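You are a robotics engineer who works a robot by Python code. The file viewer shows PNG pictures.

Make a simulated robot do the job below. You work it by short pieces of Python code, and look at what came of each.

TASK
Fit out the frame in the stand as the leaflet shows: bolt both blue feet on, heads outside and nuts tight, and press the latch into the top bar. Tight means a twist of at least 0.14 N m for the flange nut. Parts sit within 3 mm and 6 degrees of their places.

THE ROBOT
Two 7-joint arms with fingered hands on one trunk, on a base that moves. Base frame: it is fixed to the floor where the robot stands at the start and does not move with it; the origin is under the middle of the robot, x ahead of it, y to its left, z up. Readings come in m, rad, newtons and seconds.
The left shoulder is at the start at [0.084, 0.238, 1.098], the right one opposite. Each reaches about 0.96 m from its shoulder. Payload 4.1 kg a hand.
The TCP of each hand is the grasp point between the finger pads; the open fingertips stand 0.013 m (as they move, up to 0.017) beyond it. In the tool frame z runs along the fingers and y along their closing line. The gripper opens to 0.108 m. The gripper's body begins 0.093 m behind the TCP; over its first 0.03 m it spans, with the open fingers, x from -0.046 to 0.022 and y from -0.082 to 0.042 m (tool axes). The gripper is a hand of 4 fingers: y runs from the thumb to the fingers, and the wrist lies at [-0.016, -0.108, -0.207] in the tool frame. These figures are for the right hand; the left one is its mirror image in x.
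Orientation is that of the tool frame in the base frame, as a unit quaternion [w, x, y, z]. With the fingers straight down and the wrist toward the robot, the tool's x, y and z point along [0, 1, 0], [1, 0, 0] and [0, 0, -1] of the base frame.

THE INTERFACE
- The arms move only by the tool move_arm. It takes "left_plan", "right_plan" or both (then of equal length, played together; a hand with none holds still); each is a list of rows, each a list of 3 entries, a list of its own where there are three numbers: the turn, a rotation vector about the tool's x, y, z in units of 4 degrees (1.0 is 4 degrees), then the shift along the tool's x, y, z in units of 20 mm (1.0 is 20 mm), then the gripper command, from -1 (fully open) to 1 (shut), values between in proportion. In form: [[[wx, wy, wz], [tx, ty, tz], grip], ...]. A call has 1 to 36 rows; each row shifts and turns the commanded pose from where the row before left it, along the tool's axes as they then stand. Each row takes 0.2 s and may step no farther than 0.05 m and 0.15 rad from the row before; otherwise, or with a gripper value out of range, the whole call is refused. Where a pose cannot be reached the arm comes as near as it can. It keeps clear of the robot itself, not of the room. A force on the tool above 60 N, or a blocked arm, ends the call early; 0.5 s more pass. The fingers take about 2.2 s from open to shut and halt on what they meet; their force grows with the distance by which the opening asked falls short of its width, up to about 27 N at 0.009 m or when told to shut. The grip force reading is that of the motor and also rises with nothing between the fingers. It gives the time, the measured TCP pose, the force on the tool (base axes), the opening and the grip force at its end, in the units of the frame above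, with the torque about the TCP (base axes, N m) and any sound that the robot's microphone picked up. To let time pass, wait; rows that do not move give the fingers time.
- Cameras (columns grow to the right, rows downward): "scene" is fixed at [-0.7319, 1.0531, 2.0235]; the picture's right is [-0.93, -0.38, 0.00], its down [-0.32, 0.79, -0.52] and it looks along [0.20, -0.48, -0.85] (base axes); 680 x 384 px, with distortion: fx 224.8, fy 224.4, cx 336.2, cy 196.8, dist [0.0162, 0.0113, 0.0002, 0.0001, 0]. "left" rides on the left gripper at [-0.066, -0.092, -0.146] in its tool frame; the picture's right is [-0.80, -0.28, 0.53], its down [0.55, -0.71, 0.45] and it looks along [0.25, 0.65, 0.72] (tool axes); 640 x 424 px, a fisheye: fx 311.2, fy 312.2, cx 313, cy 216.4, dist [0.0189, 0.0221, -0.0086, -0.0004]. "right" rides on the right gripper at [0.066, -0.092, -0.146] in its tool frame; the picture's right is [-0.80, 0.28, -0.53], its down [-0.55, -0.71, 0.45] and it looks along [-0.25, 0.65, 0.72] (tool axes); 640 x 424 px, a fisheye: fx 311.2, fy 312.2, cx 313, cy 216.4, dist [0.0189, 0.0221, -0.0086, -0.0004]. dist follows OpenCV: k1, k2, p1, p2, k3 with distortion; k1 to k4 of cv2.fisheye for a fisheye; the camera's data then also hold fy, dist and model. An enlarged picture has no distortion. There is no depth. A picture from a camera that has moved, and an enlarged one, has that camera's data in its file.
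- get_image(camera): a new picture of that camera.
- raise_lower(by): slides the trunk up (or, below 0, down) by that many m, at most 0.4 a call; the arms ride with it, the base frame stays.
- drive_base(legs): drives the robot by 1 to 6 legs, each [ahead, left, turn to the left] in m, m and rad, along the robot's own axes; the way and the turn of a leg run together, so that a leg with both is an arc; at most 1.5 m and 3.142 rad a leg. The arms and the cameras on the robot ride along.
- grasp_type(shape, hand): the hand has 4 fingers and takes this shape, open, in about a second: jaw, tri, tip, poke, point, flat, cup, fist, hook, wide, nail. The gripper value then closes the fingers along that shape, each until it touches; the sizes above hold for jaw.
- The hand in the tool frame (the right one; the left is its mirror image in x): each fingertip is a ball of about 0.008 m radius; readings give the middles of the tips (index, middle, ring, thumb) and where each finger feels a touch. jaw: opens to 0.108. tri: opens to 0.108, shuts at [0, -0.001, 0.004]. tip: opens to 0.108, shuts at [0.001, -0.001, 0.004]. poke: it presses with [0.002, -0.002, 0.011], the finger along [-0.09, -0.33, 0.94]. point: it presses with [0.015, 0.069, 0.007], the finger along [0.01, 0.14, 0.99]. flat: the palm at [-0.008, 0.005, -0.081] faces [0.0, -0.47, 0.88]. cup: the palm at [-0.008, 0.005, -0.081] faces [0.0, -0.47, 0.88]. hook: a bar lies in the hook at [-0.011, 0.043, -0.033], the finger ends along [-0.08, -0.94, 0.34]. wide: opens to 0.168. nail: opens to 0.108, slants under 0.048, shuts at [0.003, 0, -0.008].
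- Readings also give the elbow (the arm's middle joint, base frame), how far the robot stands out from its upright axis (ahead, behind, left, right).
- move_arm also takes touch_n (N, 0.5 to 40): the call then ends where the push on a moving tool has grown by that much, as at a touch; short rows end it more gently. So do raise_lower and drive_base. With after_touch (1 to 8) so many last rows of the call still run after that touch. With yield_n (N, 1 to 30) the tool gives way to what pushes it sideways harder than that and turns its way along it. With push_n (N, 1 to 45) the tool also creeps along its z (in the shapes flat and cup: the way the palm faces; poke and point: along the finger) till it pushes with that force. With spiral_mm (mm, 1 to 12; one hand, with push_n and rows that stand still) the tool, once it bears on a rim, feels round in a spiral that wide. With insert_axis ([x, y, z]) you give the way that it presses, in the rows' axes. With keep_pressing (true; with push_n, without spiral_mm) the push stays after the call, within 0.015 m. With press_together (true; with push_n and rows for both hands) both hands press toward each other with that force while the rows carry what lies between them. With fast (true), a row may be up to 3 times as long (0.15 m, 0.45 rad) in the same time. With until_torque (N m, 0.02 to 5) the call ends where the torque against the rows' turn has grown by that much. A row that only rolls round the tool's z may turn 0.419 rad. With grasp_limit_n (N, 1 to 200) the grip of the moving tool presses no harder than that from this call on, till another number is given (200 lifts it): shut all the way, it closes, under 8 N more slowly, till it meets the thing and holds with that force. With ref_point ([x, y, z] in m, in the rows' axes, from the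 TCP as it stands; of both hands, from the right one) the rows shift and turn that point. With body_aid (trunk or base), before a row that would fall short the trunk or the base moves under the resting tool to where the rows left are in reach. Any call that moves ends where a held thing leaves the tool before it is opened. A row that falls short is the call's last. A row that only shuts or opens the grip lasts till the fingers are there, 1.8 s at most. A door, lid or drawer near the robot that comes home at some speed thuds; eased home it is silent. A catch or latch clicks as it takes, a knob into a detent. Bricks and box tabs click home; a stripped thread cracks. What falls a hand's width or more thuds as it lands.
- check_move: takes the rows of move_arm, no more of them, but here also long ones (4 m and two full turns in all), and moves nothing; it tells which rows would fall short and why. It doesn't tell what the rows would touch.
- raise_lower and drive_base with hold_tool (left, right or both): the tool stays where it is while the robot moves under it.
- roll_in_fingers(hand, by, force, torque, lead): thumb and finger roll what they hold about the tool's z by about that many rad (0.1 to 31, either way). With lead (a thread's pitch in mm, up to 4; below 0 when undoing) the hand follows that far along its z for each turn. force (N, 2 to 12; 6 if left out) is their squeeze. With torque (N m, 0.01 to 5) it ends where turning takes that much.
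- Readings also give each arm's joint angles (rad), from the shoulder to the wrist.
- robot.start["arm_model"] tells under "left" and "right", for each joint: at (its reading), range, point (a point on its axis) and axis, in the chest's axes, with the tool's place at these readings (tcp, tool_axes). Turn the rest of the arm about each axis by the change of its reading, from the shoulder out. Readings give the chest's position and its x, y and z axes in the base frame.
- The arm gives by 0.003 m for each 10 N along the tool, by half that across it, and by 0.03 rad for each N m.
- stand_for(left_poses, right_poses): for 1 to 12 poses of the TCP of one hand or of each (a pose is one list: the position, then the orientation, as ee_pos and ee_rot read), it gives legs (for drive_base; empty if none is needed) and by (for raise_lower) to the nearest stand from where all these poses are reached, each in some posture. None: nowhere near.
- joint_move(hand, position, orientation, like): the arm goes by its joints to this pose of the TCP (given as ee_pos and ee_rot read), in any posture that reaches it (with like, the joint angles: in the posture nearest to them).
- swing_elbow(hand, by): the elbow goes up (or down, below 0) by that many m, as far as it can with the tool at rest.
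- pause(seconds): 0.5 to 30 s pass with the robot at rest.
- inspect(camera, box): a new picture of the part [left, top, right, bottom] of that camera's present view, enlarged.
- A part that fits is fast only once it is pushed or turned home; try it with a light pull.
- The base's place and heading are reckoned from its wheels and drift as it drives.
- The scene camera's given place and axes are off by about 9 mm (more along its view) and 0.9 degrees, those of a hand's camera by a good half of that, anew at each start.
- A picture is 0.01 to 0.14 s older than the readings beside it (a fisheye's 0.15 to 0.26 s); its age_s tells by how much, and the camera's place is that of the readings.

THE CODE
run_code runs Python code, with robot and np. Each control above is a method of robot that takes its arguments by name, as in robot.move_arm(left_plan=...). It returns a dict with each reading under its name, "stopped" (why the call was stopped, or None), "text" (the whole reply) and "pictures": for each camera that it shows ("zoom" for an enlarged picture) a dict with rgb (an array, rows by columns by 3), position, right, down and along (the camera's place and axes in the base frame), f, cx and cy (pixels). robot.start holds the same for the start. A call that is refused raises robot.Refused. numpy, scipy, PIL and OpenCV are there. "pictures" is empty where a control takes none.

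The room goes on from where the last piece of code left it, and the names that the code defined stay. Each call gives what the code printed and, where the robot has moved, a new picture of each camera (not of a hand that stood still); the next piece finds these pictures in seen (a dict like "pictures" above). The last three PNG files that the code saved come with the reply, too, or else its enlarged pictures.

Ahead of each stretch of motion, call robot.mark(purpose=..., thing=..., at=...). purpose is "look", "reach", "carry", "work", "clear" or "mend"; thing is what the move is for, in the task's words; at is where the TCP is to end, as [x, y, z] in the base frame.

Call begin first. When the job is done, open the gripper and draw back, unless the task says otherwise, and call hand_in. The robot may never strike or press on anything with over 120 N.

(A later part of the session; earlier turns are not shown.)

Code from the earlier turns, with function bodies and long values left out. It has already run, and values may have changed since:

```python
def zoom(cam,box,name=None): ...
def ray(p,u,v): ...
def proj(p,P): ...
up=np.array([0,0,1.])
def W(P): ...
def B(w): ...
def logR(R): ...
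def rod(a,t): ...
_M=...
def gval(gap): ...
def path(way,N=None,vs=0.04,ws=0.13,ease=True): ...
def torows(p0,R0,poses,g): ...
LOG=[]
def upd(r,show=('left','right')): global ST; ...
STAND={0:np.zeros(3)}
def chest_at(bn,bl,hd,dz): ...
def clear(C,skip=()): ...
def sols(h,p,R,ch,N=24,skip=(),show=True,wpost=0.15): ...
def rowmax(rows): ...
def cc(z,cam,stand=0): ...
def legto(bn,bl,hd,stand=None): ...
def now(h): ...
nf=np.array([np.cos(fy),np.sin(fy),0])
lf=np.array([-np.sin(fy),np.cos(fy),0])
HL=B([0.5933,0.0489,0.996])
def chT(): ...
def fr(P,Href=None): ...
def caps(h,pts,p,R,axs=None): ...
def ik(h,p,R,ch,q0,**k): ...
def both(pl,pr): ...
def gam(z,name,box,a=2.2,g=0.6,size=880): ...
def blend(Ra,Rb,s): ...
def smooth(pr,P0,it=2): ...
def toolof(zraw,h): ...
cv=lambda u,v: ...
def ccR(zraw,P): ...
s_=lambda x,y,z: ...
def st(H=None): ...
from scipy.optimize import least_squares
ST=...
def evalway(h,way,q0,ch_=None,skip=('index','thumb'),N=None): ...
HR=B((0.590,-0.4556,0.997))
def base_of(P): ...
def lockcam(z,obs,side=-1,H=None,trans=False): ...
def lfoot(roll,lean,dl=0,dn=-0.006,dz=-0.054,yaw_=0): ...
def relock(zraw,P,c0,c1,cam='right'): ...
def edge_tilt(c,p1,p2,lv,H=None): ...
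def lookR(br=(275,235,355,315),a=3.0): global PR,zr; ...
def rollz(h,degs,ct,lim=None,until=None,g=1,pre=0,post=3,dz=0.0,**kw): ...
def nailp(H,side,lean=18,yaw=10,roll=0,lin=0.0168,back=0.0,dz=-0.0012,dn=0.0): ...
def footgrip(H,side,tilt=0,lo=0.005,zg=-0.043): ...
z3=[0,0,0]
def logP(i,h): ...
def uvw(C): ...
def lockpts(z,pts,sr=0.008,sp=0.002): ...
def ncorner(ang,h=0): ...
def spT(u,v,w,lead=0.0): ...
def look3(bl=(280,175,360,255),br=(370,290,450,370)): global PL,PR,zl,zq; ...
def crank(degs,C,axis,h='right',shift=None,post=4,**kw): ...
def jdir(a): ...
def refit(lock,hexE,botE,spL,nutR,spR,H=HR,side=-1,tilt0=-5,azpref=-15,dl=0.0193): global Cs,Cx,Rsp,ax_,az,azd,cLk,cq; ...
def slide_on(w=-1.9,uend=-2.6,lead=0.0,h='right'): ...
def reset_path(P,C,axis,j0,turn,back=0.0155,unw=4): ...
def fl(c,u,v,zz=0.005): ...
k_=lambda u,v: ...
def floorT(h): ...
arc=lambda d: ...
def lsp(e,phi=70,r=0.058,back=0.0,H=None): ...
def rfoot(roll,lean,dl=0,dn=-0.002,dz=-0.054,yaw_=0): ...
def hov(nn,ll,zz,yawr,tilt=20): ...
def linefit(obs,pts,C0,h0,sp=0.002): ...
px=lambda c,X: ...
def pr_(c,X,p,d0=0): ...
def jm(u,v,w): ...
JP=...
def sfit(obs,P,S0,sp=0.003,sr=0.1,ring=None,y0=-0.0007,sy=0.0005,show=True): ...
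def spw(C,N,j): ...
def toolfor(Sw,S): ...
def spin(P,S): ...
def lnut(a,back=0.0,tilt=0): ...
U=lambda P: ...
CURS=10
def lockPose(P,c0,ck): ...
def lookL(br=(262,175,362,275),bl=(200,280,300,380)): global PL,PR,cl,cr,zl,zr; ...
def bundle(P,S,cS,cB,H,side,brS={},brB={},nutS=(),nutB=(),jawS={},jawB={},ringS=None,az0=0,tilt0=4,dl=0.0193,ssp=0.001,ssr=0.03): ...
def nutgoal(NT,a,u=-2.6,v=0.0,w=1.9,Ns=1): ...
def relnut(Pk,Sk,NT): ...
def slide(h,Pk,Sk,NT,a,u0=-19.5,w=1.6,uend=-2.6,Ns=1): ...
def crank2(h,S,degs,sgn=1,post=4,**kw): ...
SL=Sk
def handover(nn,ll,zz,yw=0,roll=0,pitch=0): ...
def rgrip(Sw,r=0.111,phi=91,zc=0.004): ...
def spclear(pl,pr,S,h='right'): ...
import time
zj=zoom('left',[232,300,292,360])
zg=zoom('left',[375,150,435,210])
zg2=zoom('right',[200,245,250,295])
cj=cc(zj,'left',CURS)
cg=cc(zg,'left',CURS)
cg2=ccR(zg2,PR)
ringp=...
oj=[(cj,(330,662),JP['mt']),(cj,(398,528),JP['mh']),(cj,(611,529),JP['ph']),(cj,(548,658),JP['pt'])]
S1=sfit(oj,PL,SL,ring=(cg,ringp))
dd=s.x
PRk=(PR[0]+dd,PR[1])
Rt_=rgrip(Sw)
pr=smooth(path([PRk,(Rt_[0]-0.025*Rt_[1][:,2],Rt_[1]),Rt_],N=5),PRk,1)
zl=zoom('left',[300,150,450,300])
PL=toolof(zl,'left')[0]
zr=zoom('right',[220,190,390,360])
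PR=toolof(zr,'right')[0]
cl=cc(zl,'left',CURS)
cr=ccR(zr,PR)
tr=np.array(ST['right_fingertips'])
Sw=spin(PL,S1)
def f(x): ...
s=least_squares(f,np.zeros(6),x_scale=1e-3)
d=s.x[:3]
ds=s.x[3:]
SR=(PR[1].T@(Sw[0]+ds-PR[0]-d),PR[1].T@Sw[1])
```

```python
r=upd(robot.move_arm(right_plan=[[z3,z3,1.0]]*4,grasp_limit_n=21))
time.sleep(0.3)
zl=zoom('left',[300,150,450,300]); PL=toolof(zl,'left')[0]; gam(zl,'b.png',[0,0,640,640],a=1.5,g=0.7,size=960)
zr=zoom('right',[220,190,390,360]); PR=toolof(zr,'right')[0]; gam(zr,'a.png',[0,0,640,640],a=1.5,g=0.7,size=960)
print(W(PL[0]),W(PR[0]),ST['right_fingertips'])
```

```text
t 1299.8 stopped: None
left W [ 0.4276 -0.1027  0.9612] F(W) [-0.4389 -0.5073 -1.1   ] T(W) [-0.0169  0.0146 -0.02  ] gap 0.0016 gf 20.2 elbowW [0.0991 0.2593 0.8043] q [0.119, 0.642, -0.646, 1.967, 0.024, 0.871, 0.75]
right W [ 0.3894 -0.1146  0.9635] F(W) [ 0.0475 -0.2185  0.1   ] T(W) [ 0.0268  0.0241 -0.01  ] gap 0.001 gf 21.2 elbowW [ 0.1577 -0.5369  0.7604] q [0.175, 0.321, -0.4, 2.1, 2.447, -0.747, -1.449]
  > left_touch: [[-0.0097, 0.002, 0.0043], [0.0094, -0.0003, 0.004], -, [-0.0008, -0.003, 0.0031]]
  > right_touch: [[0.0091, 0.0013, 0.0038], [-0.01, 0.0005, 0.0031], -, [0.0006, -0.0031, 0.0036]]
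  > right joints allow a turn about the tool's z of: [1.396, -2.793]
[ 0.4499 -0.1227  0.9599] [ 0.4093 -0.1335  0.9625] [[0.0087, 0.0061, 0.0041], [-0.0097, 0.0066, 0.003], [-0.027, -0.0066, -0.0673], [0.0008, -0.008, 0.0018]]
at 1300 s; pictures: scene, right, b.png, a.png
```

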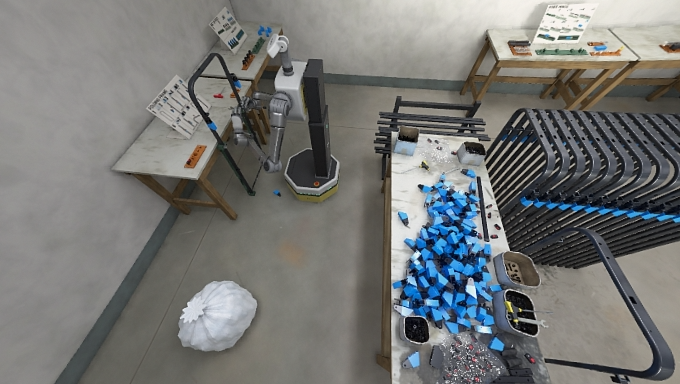

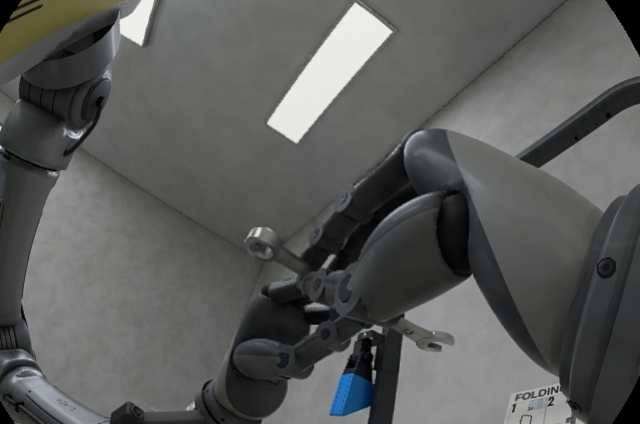

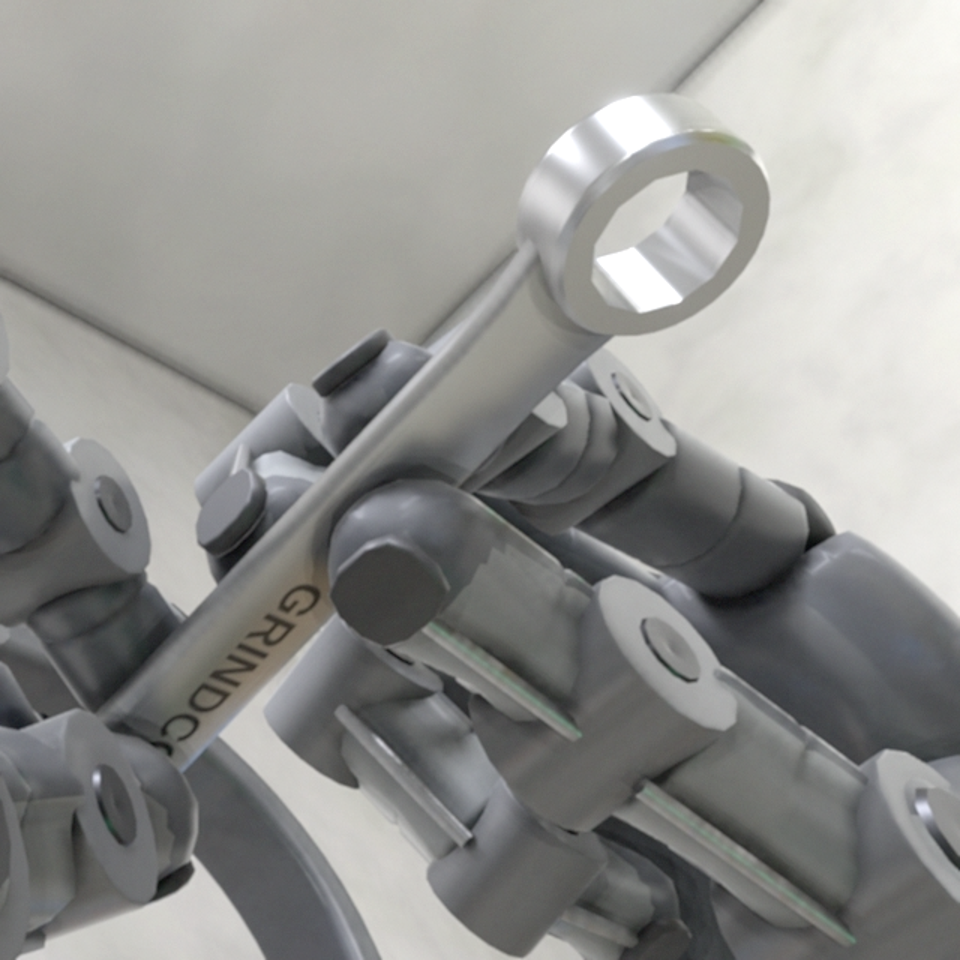

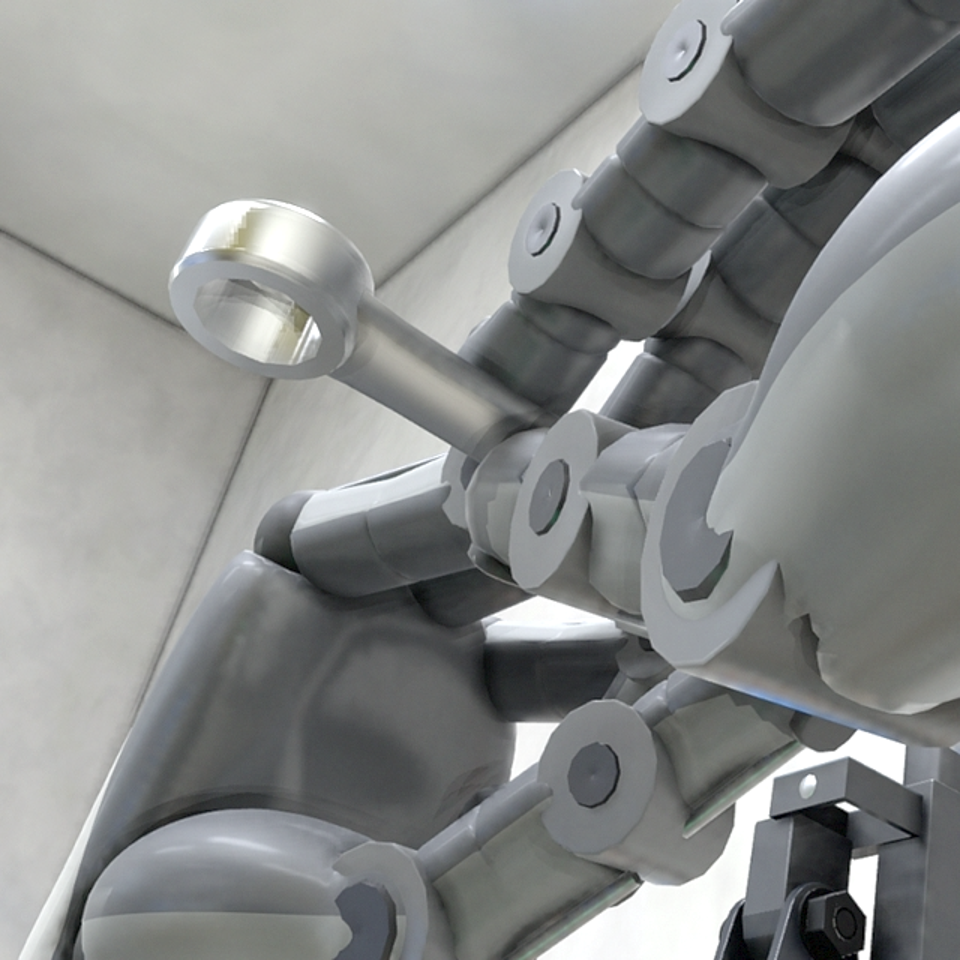

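```python
g30=gval(0.030); PLn=now('left')
robot.mark(purpose='clear',thing='spanner',at=base_of(PLn[0]-0.05*PLn[1][:,2]))
r=upd(robot.move_arm(left_plan=[[z3,z3,g30]]*3+[[z3,s_(0,0,-10),g30],[z3,s_(0,0,-20),g30],[z3,s_(0,0,-14),g30],[z3,s_(0,0,-6),g30]]))
time.sleep(0.3)
zj=zoom('right',[400,310,460,370]); PR=toolof(zj,'right')[0]; gam(zj,'a.png',[0,0,640,640],a=1.5,g=0.9,size=960)
zg=zoom('right',[235,215,295,275]); gam(zg,'b.png',[0,0,640,640],a=1.5,g=0.8,size=960)
NTr=(HR+0.0193*lf-0.002*up,rod(nf,np.radians(-6)),4,-1)
PLn=now('left'); PRn=now('right'); ch=chT()
for a,u in ((34,-22),(34,-2.6),(78,-2.6)):
    T=toolfor(nutgoal(NTr,a,u,Ns=-1),SR); print(a,u,fr(T[0],HR)); sols('right',*T,ch,skip=('index','thumb'))
print('brake'); sols('left',*lfoot(12,5,dn=0.003),ch,skip=('index','thumb'));
```

```text
t 1302.9 stopped: None
left W [ 0.4146 -0.0547  0.9555] F(W) [-0.0931  0.8493 -1.1   ] T(W) [ 0.0291 -0.0074  0.01  ] gap 0.03 gf 0.0 elbowW [0.0804 0.2886 0.8207] q [0.056, 0.728, -0.588, 1.969, 0.054, 0.969, 0.777]
right W [ 0.3894 -0.1146  0.9632] F(W) [ 0.2888 -0.4864  0.4   ] T(W) [-0.0146 -0.0169 -0.03  ] gap 0.0006 gf 20.7 elbowW [ 0.157  -0.5357  0.7604] q [0.175, 0.323, -0.401, 2.101, 2.447, -0.745, -1.447]
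  > right_touch: [[0.0092, 0.0025, 0.003], [-0.0107, 0.0002, 0.003], -, [0.0007, -0.0035, 0.0031]]
  > left joints allow a turn about the tool's z of: [6.283, -1.396]
34 -22 [-124.1   13.5  -44.1]
    [ 0.97  1.51 -0.89  2.11 -1.28  0.98  2.24] m 0.41 elbow [ 0.22 -0.79  1.16] (np.float64(0.074), 'fist', 'footR')
    [-0.68  2.42  0.33  2.15 -0.28  0.37  1.36] m 0.14 elbow [ 0.2  -0.7   1.35] (np.float64(0.074), 'fist', 'footR')
    [-0.76  2.33  0.75  2.38  2.05 -0.43 -0.75] m 0.14 elbow [ 0.2  -0.72  1.34] (np.float64(0.074), 'fist', 'footR')
    [ 2.02 -0.33  2.07  2.11 -1.34 -1.98 -2.97] m 0.03 elbow [ 0.38 -0.2   1.21] (np.float64(0.074), 'fist', 'footR')
34 -2.6 [-108.    14.6  -33.3]
    [ 0.88  1.41 -0.7   2.05 -1.32  1.11  2.26] m 0.47 elbow [ 0.24 -0.79  1.13] (np.float64(0.061), 'fist', 'footR')
    [ 1.35  1.56 -1.35  2.07 -1.16  0.84  2.14] m 0.44 elbow [ 0.23 -0.78  1.21] (np.float64(0.061), 'fist', 'footR')
    [-0.64  2.49  0.27  2.14 -0.08  0.38  1.21] m 0.08 elbow [ 0.21 -0.68  1.37] (np.float64(0.061), 'fist', 'footR')
    [ 0.9   1.48 -0.69  2.44  1.7  -1.03 -0.48] m 0.07 elbow [ 0.22 -0.79  1.15] (np.float64(0.061), 'fist', 'footR')
78 -2.6 [-55.8   7.7 -99.1]
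    [ 0.13  1.01 -0.09  2.21 -2.    0.83  1.8 ] m 0.30 elbow [ 0.14 -0.76  0.92] (np.float64(0.047), 'fist', 'footR')
    [ 0.63  1.53 -1.19  2.39 -0.22 -0.41  0.19] m 0.13 elbow [ 0.18 -0.81  1.11] (np.float64(0.047), 'fist', 'footR')
    [ 0.32  1.39 -0.8   2.45  0.18 -0.51 -0.28] m 0.06 elbow [ 0.15 -0.81  1.04] (np.float64(0.047), 'fist', 'footR')
    [ 1.88  1.44 -2.27  2.48  2.83  0.57 -2.42] m 0.03 elbow [ 0.26 -0.74  1.28] (np.float64(0.047), 'fist', 'footR')
brake
    [ 0.83  0.1  -1.1   1.13  0.47  0.91  0.7 ] m 0.50 elbow [0.36 0.01 0.86] (np.float64(0.017), 'fist', 'legR')
    [ 1.08  0.19 -1.23  0.89 -2.44 -1.1  -2.29] m 0.42 elbow [0.42 0.02 0.94] (np.float64(0.017), 'fist', 'legR')
    [ 0.61 -0.2  -0.14  1.2   2.24 -1.01 -1.49] m 0.20 elbow [ 0.29 -0.07  0.82] (np.float64(0.017), 'fist', 'legR')
at 1303 s; pictures: scene, left, a.png, b.png
```

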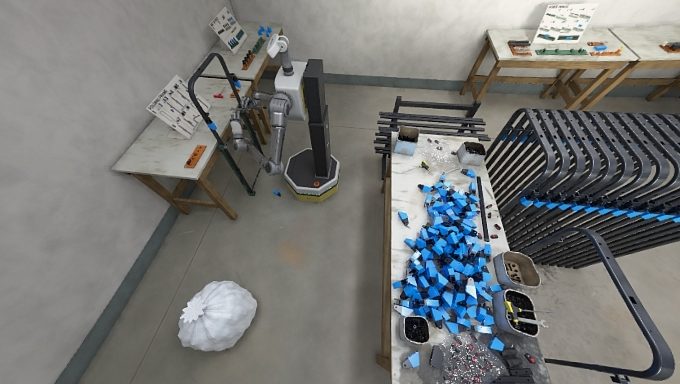

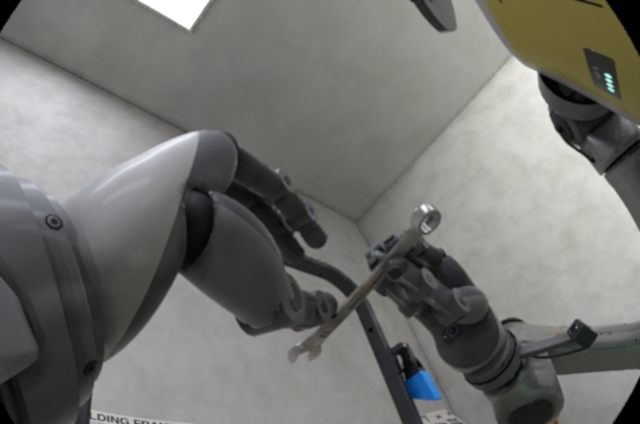

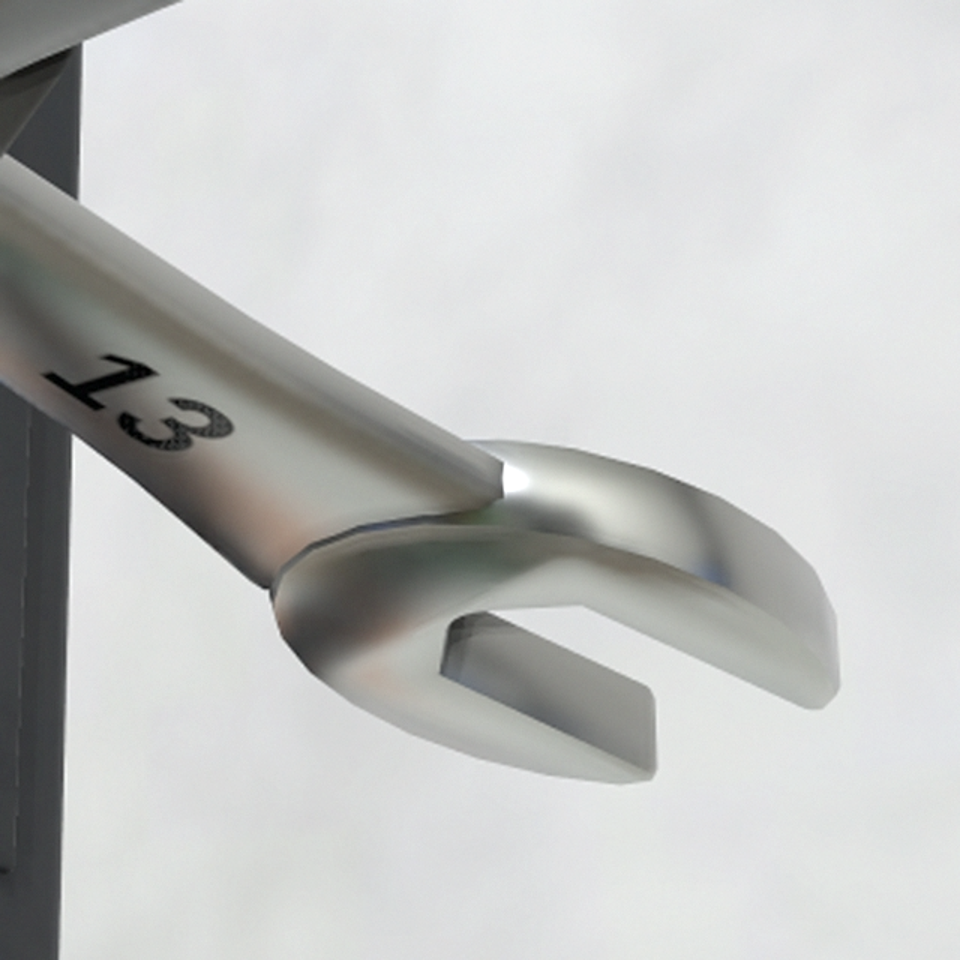

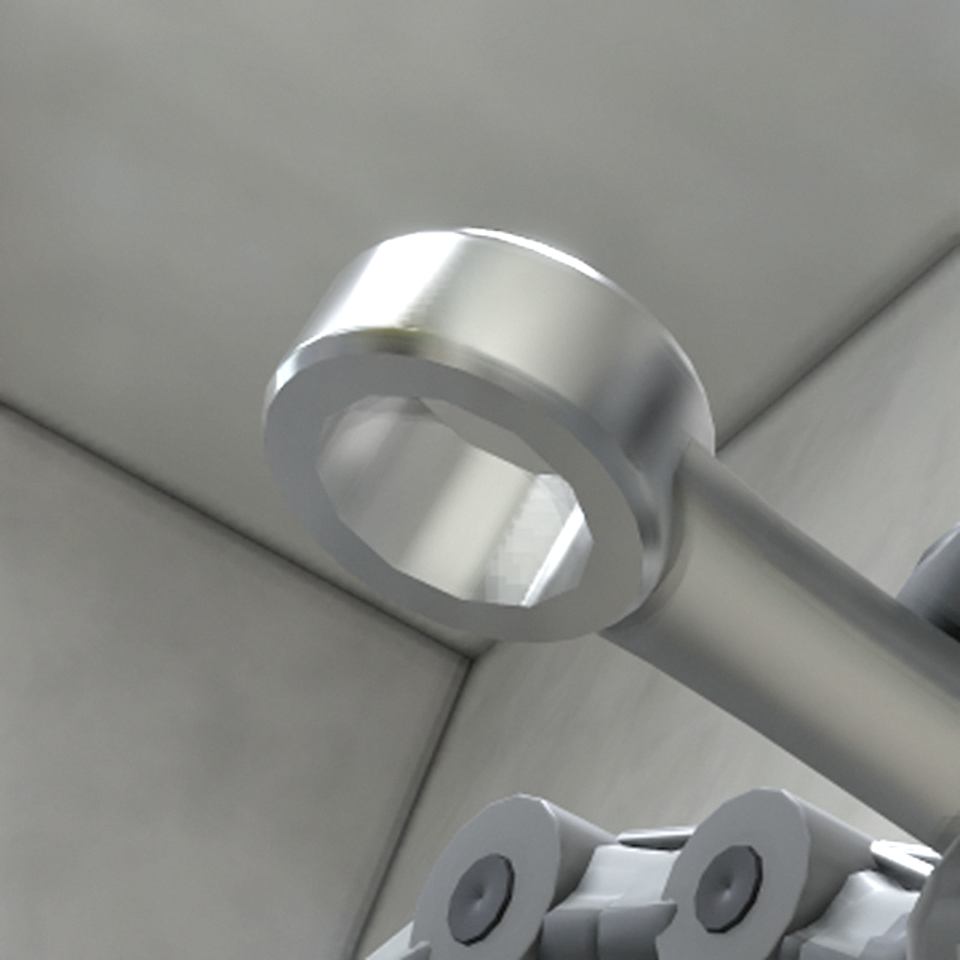

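```python
cj=ccR(zj,PR); cg=ccR(zg,PR)
ringp=[(314,463),(323,420),(366,397),(435,398),(510,431),(571,484),(594,538),(583,586),(531,606),(461,601),(390,568),(336,514)]
oj=[(cj,(652,780),JP['mt']),(cj,(441,675),JP['mh']),(cj,(580,605),JP['ph']),(cj,(820,710),JP['pt'])]
SR=sfit(oj,PR,SR,ring=(cg,ringp),sp=0.008)
Tpre=toolfor(nutgoal(NTr,34,-24,w=0,Ns=-1),SR); Tfar=toolfor(nutgoal(NTr,34,-60,w=-5,Ns=-1),SR)
pr=evalway('right',[PRn,Tfar,Tpre],ST['right_joint angles'])
Tend=[toolfor(nutgoal(NTr,a,-2.6,Ns=-1),SR) for a in range(34,80,6)]
t=robot.check_move(right_plan=torows(*PRn,pr+Tend,1.0)); print(t['text'])
def restpose(S,roll,seat_l=-0.678,z=0.787,nn=0.727,yw=0):
    Rw=rod(up,np.radians(yw))@rod(lf,np.radians(-roll))@np.stack([-lf,nf,up],1); return toolfor((B([nn,seat_l,z]),Rw),S)
for roll in (60,45):
    T=restpose(SR,roll); print(roll,W(T[0]),[W(T[1][:,i]).round(2) for i in range(3)]); sols('right',*T,ch,skip=('index','thumb','fist'))
```

```text
res [0.46 0.12 0.16 0.32] [-0.1  0.5 -0.2  0.2 -0.4  0.3 -0.2  0.7 -0.9  0.2  0.6 -0.4 -0.6] dL 0.6 
seat [-109.7   -9.1   -1.7] h [-0.996 -0.073 -0.051] N [ 0.077 -0.995 -0.068] pinch on spanner [-110.2    0.4   -0.3]
right 16 err 0.022 margin 0.03 [ 0.59  1.43 -0.48  2.48  1.89 -0.82 -0.66] clear (np.float64(0.076), 'fist', 'footR') 15 qend [ 0.75  1.45 -0.53  2.43  1.8  -1.08 -0.61] elbow [ 0.21 -0.8   1.12]
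right hand would fall short: row 21, 22, 23 (row 21: joint 4, 6 at its end (1 is at the shoulder); short by 0.004 m and 0.07 rad; another posture of the arm reaches the last pose; with body_aid the robot looks for a place from which the rows are in reach)
right fingertips at the last pose, as now bent (base frame): [[0.605, -0.279, 0.888], [0.613, -0.275, 0.904], [0.565, -0.296, 0.96], [0.612, -0.291, 0.897]]
60 [ 0.7305 -0.5679  0.79  ] [array([-0.04,  1.  ,  0.08]), array([ 0.9 ,  0.07, -0.44]), array([-0.44,  0.05, -0.9 ])]
    [ 1.    0.8  -0.79  1.13  1.2  -1.42  0.38] m 0.59 elbow [ 0.38 -0.65  1.01] (np.float64(0.058), 'wrist', 'footR')
    [ 1.15  0.12  0.88  0.81 -0.42 -1.65 -0.39] m 0.36 elbow [ 0.44 -0.43  0.98] (np.float64(-0.04), 'fore', 'headR')
    [ 0.9   0.49 -0.15  1.04  0.63 -1.7   0.12] m 0.31 elbow [ 0.39 -0.57  0.94] (np.float64(0.036), 'fore', 'headR')
    [1.1  0.12 1.17 1.04 2.53 1.7  2.41] m 0.31 elbow [ 0.43 -0.45  0.96] (np.float64(-0.004), 'elbow', 'footR')
45 [ 0.7312 -0.5679  0.7892] [array([-0.01,  1.  ,  0.09]), array([ 0.75,  0.07, -0.65]), array([-0.66,  0.06, -0.75])]
    none
at 1303 s; pictures: scene
```

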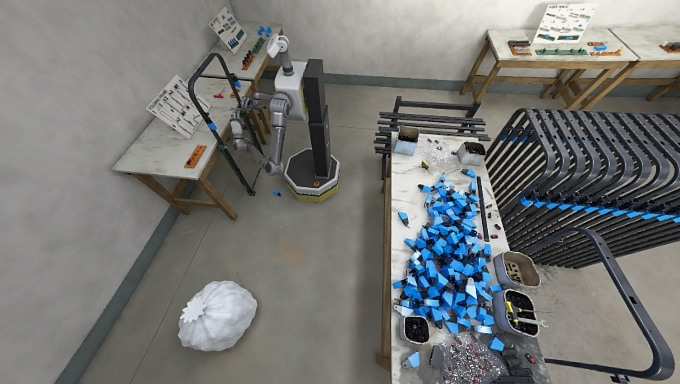

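```python
def track(h,poses,q,c_,skip=('index','thumb')):
    rng=_M[h]['rng']; out=[]
    q,e,pts=ik(h,*poses[0],c_,np.array(q),it=60,wpost=0.05)
    for P in poses:
        q,e,pts=ik(h,*P,c_,q,it=25,wpost=0.02); out.append((round(np.minimum(q-rng[:,0],rng[:,1]-q).min(),2),round(e,3),q.round(2),clear(caps(h,pts,*P),skip)))
    o=min(out,key=lambda t:t[0]); print('  ',h,'margin',o[0],'err',max(t[1] for t in out),o[2],min(t[3] for t in out))
for bn,bl,hd in [(-0.005,-0.205,0),(-0.005,-0.205,-12),(-0.005,-0.205,-20),(-0.04,-0.205,-12),(-0.005,-0.17,-15)]:
    c_=chest_at(bn,bl,hd,0.02); print(bn,bl,hd)
    track('right',[Tpre]+Tend,[0.75,1.45,-0.53,2.3,1.8,-1.08,-0.61],c_)
    track('left',[lfoot(12,5,dn=0.003)],[0.83,0.1,-1.1,1.13,0.47,0.91,0.7],c_)
    track('right',[restpose(SR,62)],[1,0.8,-0.79,1.13,1.2,-1.42,0.38],c_,skip=('index','thumb','fist'))
```

```text
-0.005 -0.205 0
   right margin 0.03 err 0.05 [ 0.63  1.43 -0.5   2.48  1.55 -0.97 -0.65] (np.float64(0.048), 'fist', 'footR')
   left margin 0.52 err 0.0 [ 0.81  0.12 -1.11  1.17  0.48  0.89  0.69] (np.float64(0.017), 'fist', 'legR')
   right margin 0.61 err 0.0 [ 0.96  0.83 -0.78  1.21  1.18 -1.4   0.42] (np.float64(0.05), 'wrist', 'footR')
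-0.005 -0.205 -12
   right margin 0.09 err 0.0 [ 0.78  1.15 -0.84  2.42  1.08 -0.84 -0.75] (np.float64(0.048), 'fist', 'footR')
   left margin 0.73 err 0.0 [ 0.64  0.33 -0.94  1.42  0.46  0.78  0.62] (np.float64(0.017), 'fist', 'legR')
   right margin 0.64 err 0.0 [ 1.18  0.47 -0.85  0.84  1.14 -1.37  0.25] (np.float64(0.048), 'fore', 'headR')
-0.005 -0.205 -20
   right margin 0.19 err 0.0 [ 0.94  0.98 -0.97  2.32  1.12 -0.85 -0.8 ] (np.float64(0.048), 'fist', 'footR')
   left margin 0.86 err 0.0 [ 0.52  0.45 -0.82  1.56  0.46  0.73  0.58] (np.float64(0.017), 'fist', 'legR')
   right margin 0.44 err 0.012 [ 1.42  0.24 -1.28  0.48  1.55 -1.19  0.1 ] (np.float64(0.037), 'fore', 'headR')
-0.04 -0.205 -12
   right margin 0.2 err 0.0 [ 0.83  1.1  -0.86  2.32  1.13 -0.85 -0.81] (np.float64(0.048), 'fist', 'footR')
   left margin 0.73 err 0.0 [ 0.72  0.32 -0.96  1.28  0.48  0.86  0.67] (np.float64(0.017), 'fist', 'legR')
   right margin 0.23 err 0.012 [ 1.41  0.28 -1.24  0.27  1.59 -1.2  -0.02] (np.float64(0.029), 'fore', 'headR')
-0.005 -0.17 -15
   right margin 0.15 err 0.0 [ 0.78  1.14 -0.8   2.36  1.22 -0.84 -0.9 ] (np.float64(0.048), 'fist', 'footR')
   left margin 0.71 err 0.0 [ 0.64  0.31 -0.92  1.41  0.48  0.76  0.57] (np.float64(0.017), 'fist', 'legR')
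   right margin 0.46 err 0.0 [ 1.3   0.34 -0.87  0.5   1.2  -1.3   0.03] (np.float64(0.032), 'fore', 'headR')
at 1303 s; pictures: none, as the robot has not moved
```

```python
robot.mark(purpose='carry',thing='spanner',at=base_of(Tpre[0]))
r=upd(robot.grasp_type(shape='tip',hand='left'),())
leg=legto(-0.005,-0.205,-17); print(leg)
r=upd(robot.drive_base(legs=[leg]))
STAND[11]=STAND[10].copy(); CURS=11; time.sleep(0.4)
PL=now('left'); PR=now('right')
for h in ('left','right'):
    c=cc(robot.get_image(camera=h)['pictures'][h],h,CURS); print(h,proj(c,[HR,HL]).round(0).tolist())
```

```text
t 1303.8 stopped: None
  > right_touch: [[0.0087, 0.0022, 0.0036], [-0.0089, -0.0002, 0.0034], -, [0.001, -0.0023, 0.0026]]
[0.00251229252507872, -0.0016833886867417065, -0.29465696523909257]
t 1305.8 stopped: None
left W [ 0.4395 -0.1915  0.9563] F(W) [-0.1957 -0.3629  0.3   ] T(W) [ 0.0169 -0.0146  0.    ] gap 0.1019 gf 0.0 elbowW [0.2185 0.2316 0.8193] q [0.056, 0.728, -0.588, 1.969, 0.054, 0.969, 0.777]
right W [ 0.3971 -0.2421  0.9623] F(W) [ 0.0722 -0.1216 -0.1   ] T(W) [0.0002 0.0412 0.    ] gap 0.0015 gf 20.9 elbowW [ 0.052  -0.5763  0.7613] q [0.175, 0.321, -0.401, 2.101, 2.445, -0.745, -1.447]
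  > right_touch: [[0.0093, 0.0017, 0.0035], [-0.0091, -0.0004, 0.0028], -, [0.0006, -0.0036, 0.0028]]
left [[317.0, 370.0], [-99.0, 115.0]]
right [[627.0, 291.0], [248.0, 347.0]]
at 1307 s; pictures: scene, right, left
```

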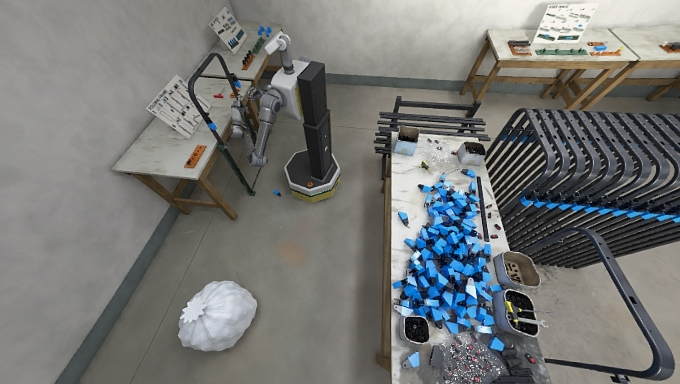

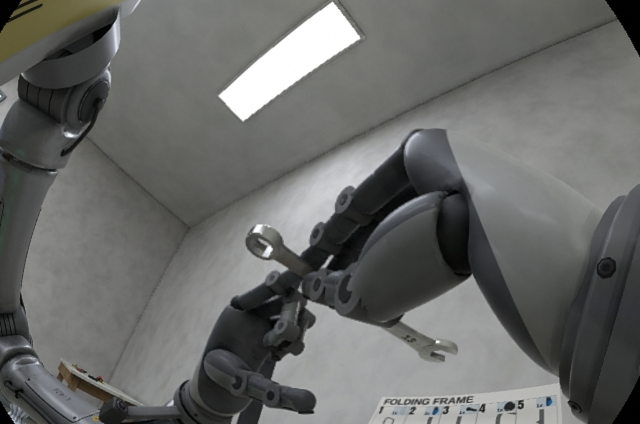

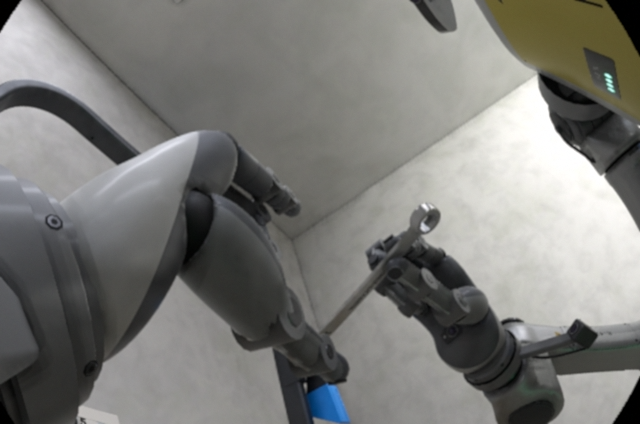

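```python
ch=chT(); PLn=now('left'); PRn=now('right')
Tpre=toolfor(nutgoal(NTr,34,-42,w=-3,Ns=-1),SR); Lpre=lfoot(12,5,dn=0.003,dl=0.04)
Rm_=(B([0.425,-0.37,0.955]),blend(PRn[1],Tpre[1],0.6))
pr=evalway('right',[PRn,Rm_,Tpre],ST['right_joint angles'],N=17)
pl=evalway('left',[PLn,(B([0.51,-0.26,0.935]),blend(PLn[1],Lpre[1],0.6)),Lpre],ST['left_joint angles'],N=13); pl=[PLn]*4+pl
print(both(pl,pr),spclear(pr,pl,SR,'left'))
for P in pr[-8:]: print(fr(spin(P,SR)[0],HR),end='')
rl=torows(*PLn,pl,gval(0.004)); rr=torows(*PRn,pr,1.0); print(rowmax(rl),rowmax(rr))
Tend=[toolfor(nutgoal(NTr,a,-2.6,Ns=-1),SR) for a in range(34,83,6)]
print(robot.check_move(right_plan=torows(*PRn,pr+Tend,1.0))['text'][:300])
```

```text
right 17 err 0.000 margin 0.21 [ 0.79  1.02 -0.64  2.3   1.95 -0.81 -0.8 ] clear (np.float64(0.091), 'fist', 'footR') 16 qend [ 1.1   1.04 -0.86  2.28  1.7  -1.16 -0.62] elbow [ 0.2  -0.79  1.09]
left 13 err 0.000 margin 0.58 [ 0.09  0.71 -0.6   1.93  0.07  0.96  0.78] clear (np.float64(0.036), 'wrist', 'table') 12 qend [ 0.48  0.41 -0.75  1.52  0.26  0.76  0.77] elbow [0.36 0.05 0.81]
(np.float64(0.086), 'index', 'index', 0) [0.06  0.069 0.08  0.09  0.096 0.099 0.101 0.102 0.101 0.096 0.09  0.083 0.074 0.066 0.058 0.052 0.049]
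[-59.   64.8 -21.9][-55.8  57.1 -21.1][-52.   49.9 -21.1][-48.1  43.  -21.4][-44.3  36.2 -22.1][-40.5  29.6 -23.2][-37.2  24.4 -24.5][-34.8  19.8 -25.7](np.float64(0.03913898474090987), np.float64(0.019513850973712756)) (np.float64(0.10454370712712079), np.float64(0.011595338035687092))
every row is in reach
right fingertips at the last pose, as now bent (base frame): [[0.619, -0.278, 0.885], [0.625, -0.273, 0.901], [0.571, -0.296, 0.952], [0.624, -0.29, 0.894]]
at 1310 s; pictures: scene
```

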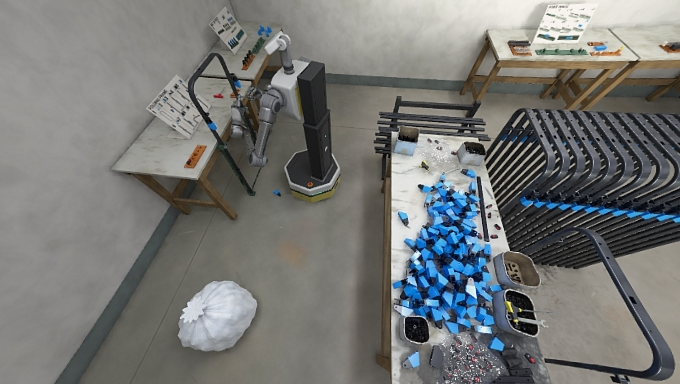

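```python
r=upd(robot.move_arm(left_plan=rl,right_plan=rr+[]))
time.sleep(0.3)
def lookR(bl=(270,170,390,290),br=(380,300,500,420)):
    global zl,zr,PL,PR,cl,cr
    zl=zoom('left',bl); PL=toolof(zl,'left')[0]; gam(zl,'a.png',[0,0,640,640],a=2.0,g=0.6,size=960)
    zr=zoom('right',br); PR=toolof(zr,'right')[0]; gam(zr,'b.png',[0,0,640,640],a=2.0,g=0.6,size=960)
    cr=ccR(zr,PR); cl=cc(zl,'left',CURS); st(HR)
lookR(bl=(300,180,420,300),br=(385,294,515,424))
```

```text
t 1316.2 stopped: None
left W [ 0.5805 -0.3731  0.9422] F(W) [-0.4826  0.5358  0.5   ] T(W) [ 0.0169 -0.0146  0.04  ] gap 0.0781 gf 0.1 elbowW [0.3306 0.0679 0.7985] q [0.454, 0.391, -0.705, 1.545, 0.188, 0.733, 0.813]
right W [ 0.4383 -0.4181  0.9416] F(W) [0.076 0.703 0.8  ] T(W) [0.0293 0.0338 0.    ] gap 0.0022 gf 20.8 elbowW [ 0.1973 -0.7813  1.1023] q [1.148, 1.075, -0.904, 2.313, 1.714, -1.11, -0.609]
  > right_touch: [[0.0078, 0.0014, 0.0042], [-0.0098, 0.0007, 0.003], -, [0.0017, -0.0034, 0.0035]]
  > left joints allow a turn about the tool's z of: [6.283, -3.491]
  > right joints allow a turn about the tool's z of: [0.698, -3.142]
left [  1.7  59.3 -54.8] gap 0.0781 gf 0.1 F [-0.47  0.55  0.5 ] T [ 0.02 -0.01  0.04] touch None
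right [-141.5   17.5  -55.4] gap 0.0022 gf 20.8 F [0.09 0.7  0.8 ] T [0.03 0.03 0.  ] touch [[0.0078, 0.0014, 0.0042], [-0.0098, 0.0007, 0.003], None, [0.0017, -0.0034, 0.0035]]
at 1318 s; pictures: scene, right, left, a.png, b.png
```

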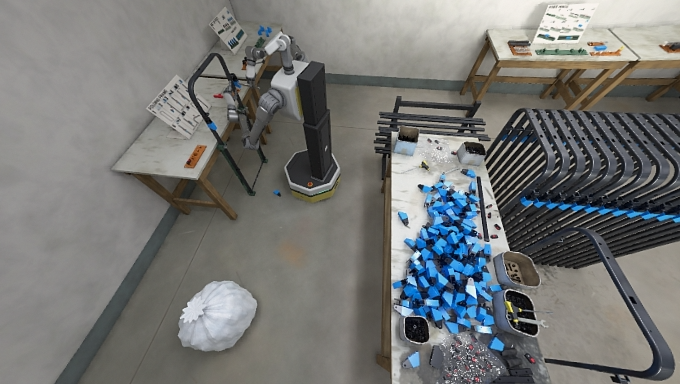

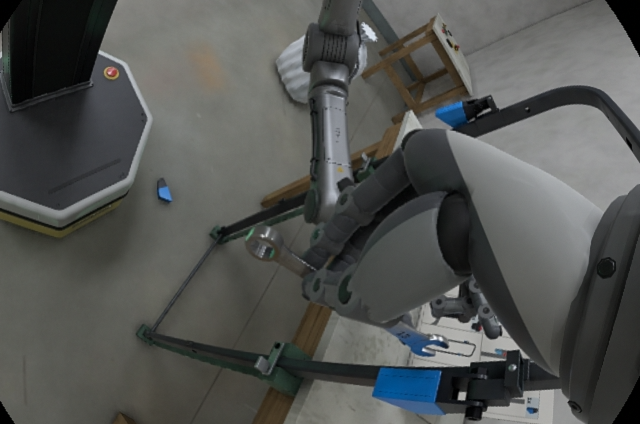

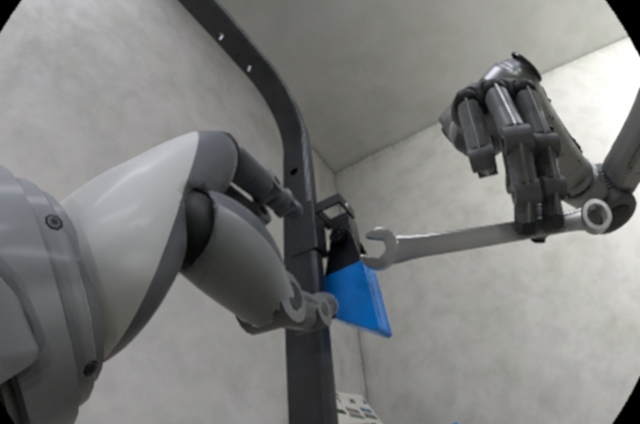

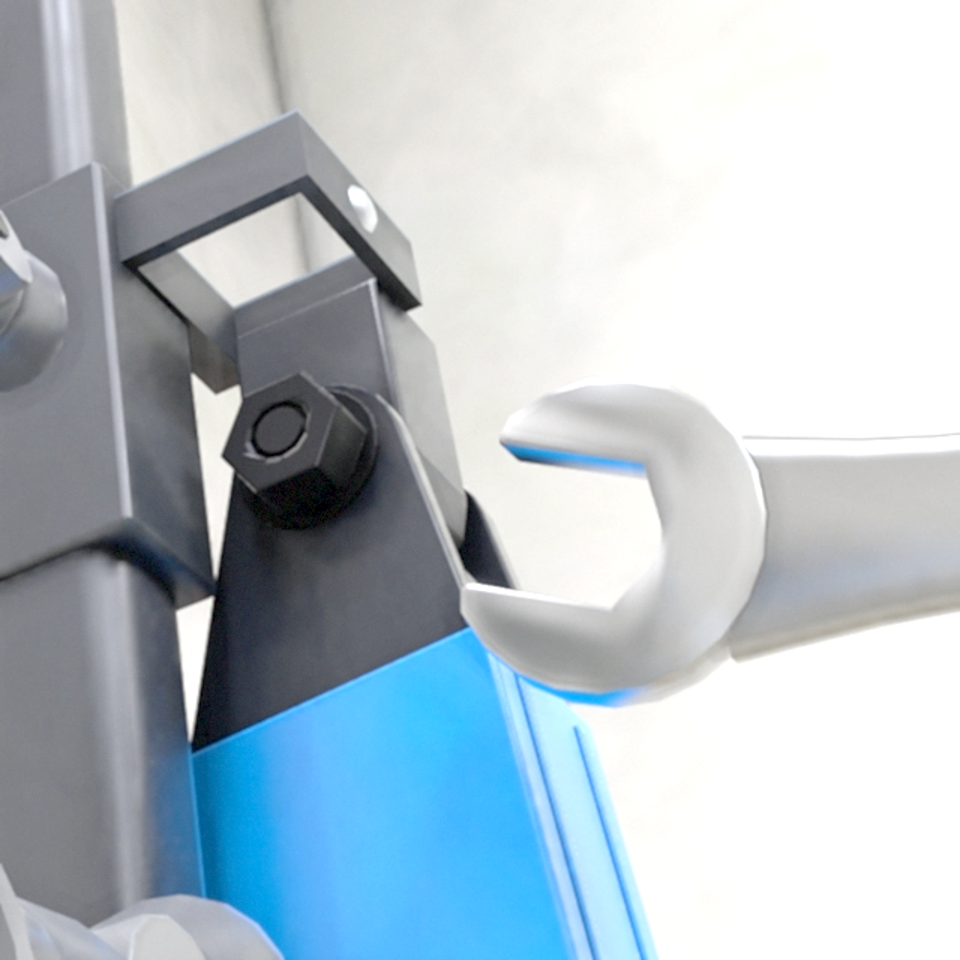

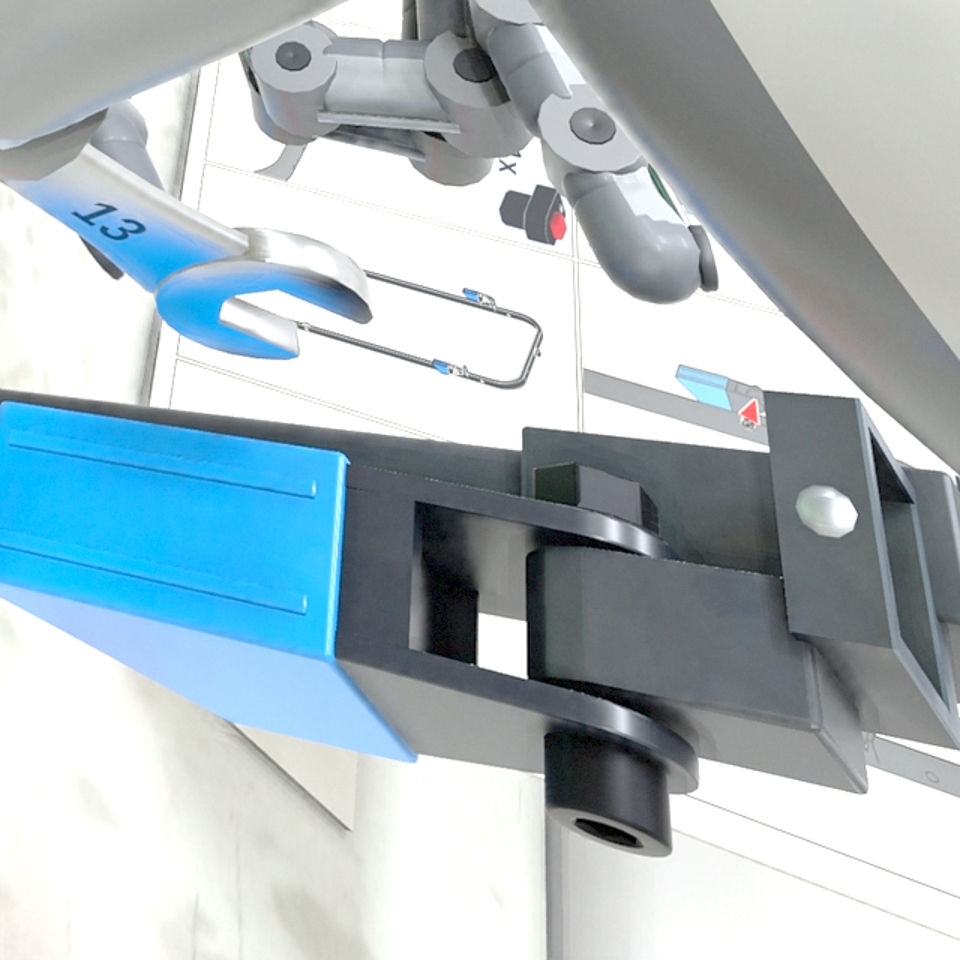

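```python
print(ST['left_fingertips'],ST['left_shape'],LOG[-2]['left_fingertips']); print(r['text'][-900:])
oL={'b':(296,111),'bb':(307,176),'a':(410,243),'ab':(421,304),'db':(121,262),'stfi':(94,163),'kfi':(375,279),'kf':(434,344)}
oR={'b':(859,398),'bb':(764,392),'a':(890,648),'ab':(790,630),'kf':(815,729),'kb':(866,793),'sbfi':(524,428)}
clk=lockcam(cl,oL,-1,HR); crk=lockcam(cr,oR,-1,HR)
PLk=lockPose(PL,cl,clk)
PRk,Sk,NT=bundle(PR,SR,cr,cl,HR,-1,brS=oR,brB=oL,nutB=[((300,373),120,0),((243,400),60,0),((222,453),0,0),((254,492),300,0),((316,465),240,0),((337,404),180,0)],
  jawS={'pt':(368,323),'ph':(277,290),'mh':(218,321),'mt':(297,358)},jawB={'ptf':(501,440),'phf':(645,463),'mhf':(612,609),'mtf':(466,584)},az0=4,tilt0=0,ssp=0.004,ssr=0.06)
relnut(PRk,Sk,NT); print(fr(PLk[0],HR),fr(PL[0],HR))
```

```text
[[-0.0016, 0.0525, 0.0057], [0.0099, -0.0043, -0.0512], [0.0266, -0.0078, -0.0597], [0.0024, -0.028, 0.0026]] tip [[-0.0001, 0.0597, 0.0044], [0.0097, -0.0049, -0.0504], [0.0267, -0.0073, -0.0602], [0.0066, -0.0614, 0.0016]]
6]
right_ee_rot: [0.134, -0.182, 0.974, -0.006]
right_force: [-0.1, 0.7, 0.8]
right_torque: [0.02, 0.04, 0.0]
right_finger_gap: 0.0022
right_grip_force: 20.8
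right_shape: tri
right_fingertips: [[0.0078, 0.0066, 0.0046], [-0.0099, 0.0063, 0.0033], [-0.0265, -0.0038, -0.0713], [0.001, -0.0087, 0.0022]]
right_touch: [[0.0078, 0.0014, 0.0042], [-0.0098, 0.0007, 0.003], -, [0.0017, -0.0034, 0.0035]]
right_joint angles: [1.148, 1.075, -0.904, 2.313, 1.714, -1.11, -0.609]
right_elbow: [0.3842, -0.7083, 1.1023]
left joints allow a turn about the tool's z of: [6.283, -3.491]
right joints allow a turn about the tool's z of: [0.698, -3.142]
trunk travel left (down, up): [-0.624, 0.316]
robot x, y, heading: [0.0239, -0.195, -0.014]
stands out: [0.665, 0.289, 0.433, 0.578]
chest position: [0.0326, -0.198, 1.1138]
chest axes: [[0.9999, -0.0168, -0.004], [0.0168, 0.9999, 0.0003], [0.004, -0.0004, 1.0]]
res [0.06 0.38 0.38 0.15 0.4  0.35 0.23 0.17] rot [ 0.13 -0.16 -0.03] shift [-1.8  1.   1. ]
res [0.53 0.28 0.27 0.22 0.1  0.12 0.23] rot [0.05 0.13 0.21] shift [-1.2 -0.9  0.1]
res [1.1 1.1 0.9 0.7 0.4 0.5 0.9 0.2 0.9 0.9 0.3 1.1 0.9 0.6 0.4 0.7 0.7 2.9 0.4 0.4 0.6 2.4 0.1 0.7 1.3 0.3 0.5 0.9 0.3]
hand shift [-0.2  0.2 -0.5] nut end [ 0.6 19.3 -1.4] tilt n 2.4 up -0.7 corner -1.1
in hand: seat [-110.7   -2.8    5.9] h [-0.999 -0.022  0.037] N [ 0.016 -0.988 -0.155] pinch [-110.7   -1.7    0. ]
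jaw angle 28.3 (flats 28.9)  u -44.7 v -11.9 w -5.3 normal in nut frame [ 0.041 -0.969  0.243]
[  2.1  61.7 -53.3] [  4.4  60.9 -54.3]
at 1318 s; pictures: none, as the robot has not moved
```

```python
SR=Sk; NTe=(HR+0.0193*lf-0.0022*up+0.0004*nf,rod(nf,np.radians(-5)),1,-1)
Tp=toolfor(nutgoal(NTe,31,-21.5,w=-0.5,Ns=-1),SR); Lp=lfoot(12,5,dn=0.003,dl=0.012)
pr=smooth(path([PRk,Tp],N=8),PRk,1); pl=[PLk]*3+smooth(path([PLk,Lp],N=5),PLk,1)
for P in pr: print(fr(spin(P,SR)[0],HR),end='')
r=upd(robot.move_arm(left_plan=torows(*PLk,pl,gval(0.002)),right_plan=torows(*PRk,pr,1.0)))
print(ST['left_fingertips'])
if r['stopped'] is None and ST['left_finger_gap']<0.009:
    robot.mark(purpose='work',thing='right flange nut',at=base_of(Tp[0]))
    r=upd(robot.move_arm(left_plan=[[z3,z3,gval(0.002)]]*11,push_n=34,keep_pressing=True),('left',))
lookR(bl=(280,160,380,260),br=(385,300,495,410))
```

```text
[-31.7  25.9 -31.2][-29.8  24.8 -28.6][-27.6  23.8 -25.8][-25.5  22.7 -23. ][-23.4  21.6 -20.2][-21.2  20.5 -17.4][-19.4  19.4 -14.9][-18.1  18.8 -13.3]t 1321.7 stopped: None
left W [ 0.5825 -0.4034  0.9435] F(W) [0.6802 0.2394 0.9   ] T(W) [ 0.0072 -0.0122  0.04  ] gap 0.011 gf 0.0 elbowW [0.3355 0.0397 0.8029] q [0.492, 0.328, -0.723, 1.482, 0.192, 0.737, 0.787]
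right W [ 0.4533 -0.4189  0.9568] F(W) [-0.0475  0.2185 -0.3   ] T(W) [-0.0072  0.0122  0.01  ] gap 0.0027 gf 21.2 elbowW [ 0.1809 -0.7867  1.0957] q [1.103, 1.094, -0.84, 2.271, 1.775, -1.035, -0.665]
  > right_touch: [[0.0111, 0.0008, 0.003], [-0.0088, 0.0019, 0.0041], -, [0.0016, -0.0028, 0.0029]]
  > left joints allow a turn about the tool's z of: [6.283, -1.396]
  > right joints allow a turn about the tool's z of: [0.873, -3.142]
[[-0.0001, 0.0208, 0.0053], [0.0099, -0.0043, -0.0512], [0.0266, -0.0078, -0.0597], [-0.001, -0.005, 0.0031]]
left [  3.   29.  -53.5] gap 0.011 gf 0.0 F [0.69 0.22 0.9 ] T [ 0.01 -0.01  0.04] touch None
right [-126.6   16.3  -40.2] gap 0.0027 gf 21.2 F [-0.04  0.22 -0.3 ] T [-0.01  0.01  0.01] touch [[0.0111, 0.0008, 0.003], [-0.0088, 0.0019, 0.0041], None, [0.0016, -0.0028, 0.0029]]
at 1322 s; pictures: scene, right, left, a.png, b.png
```

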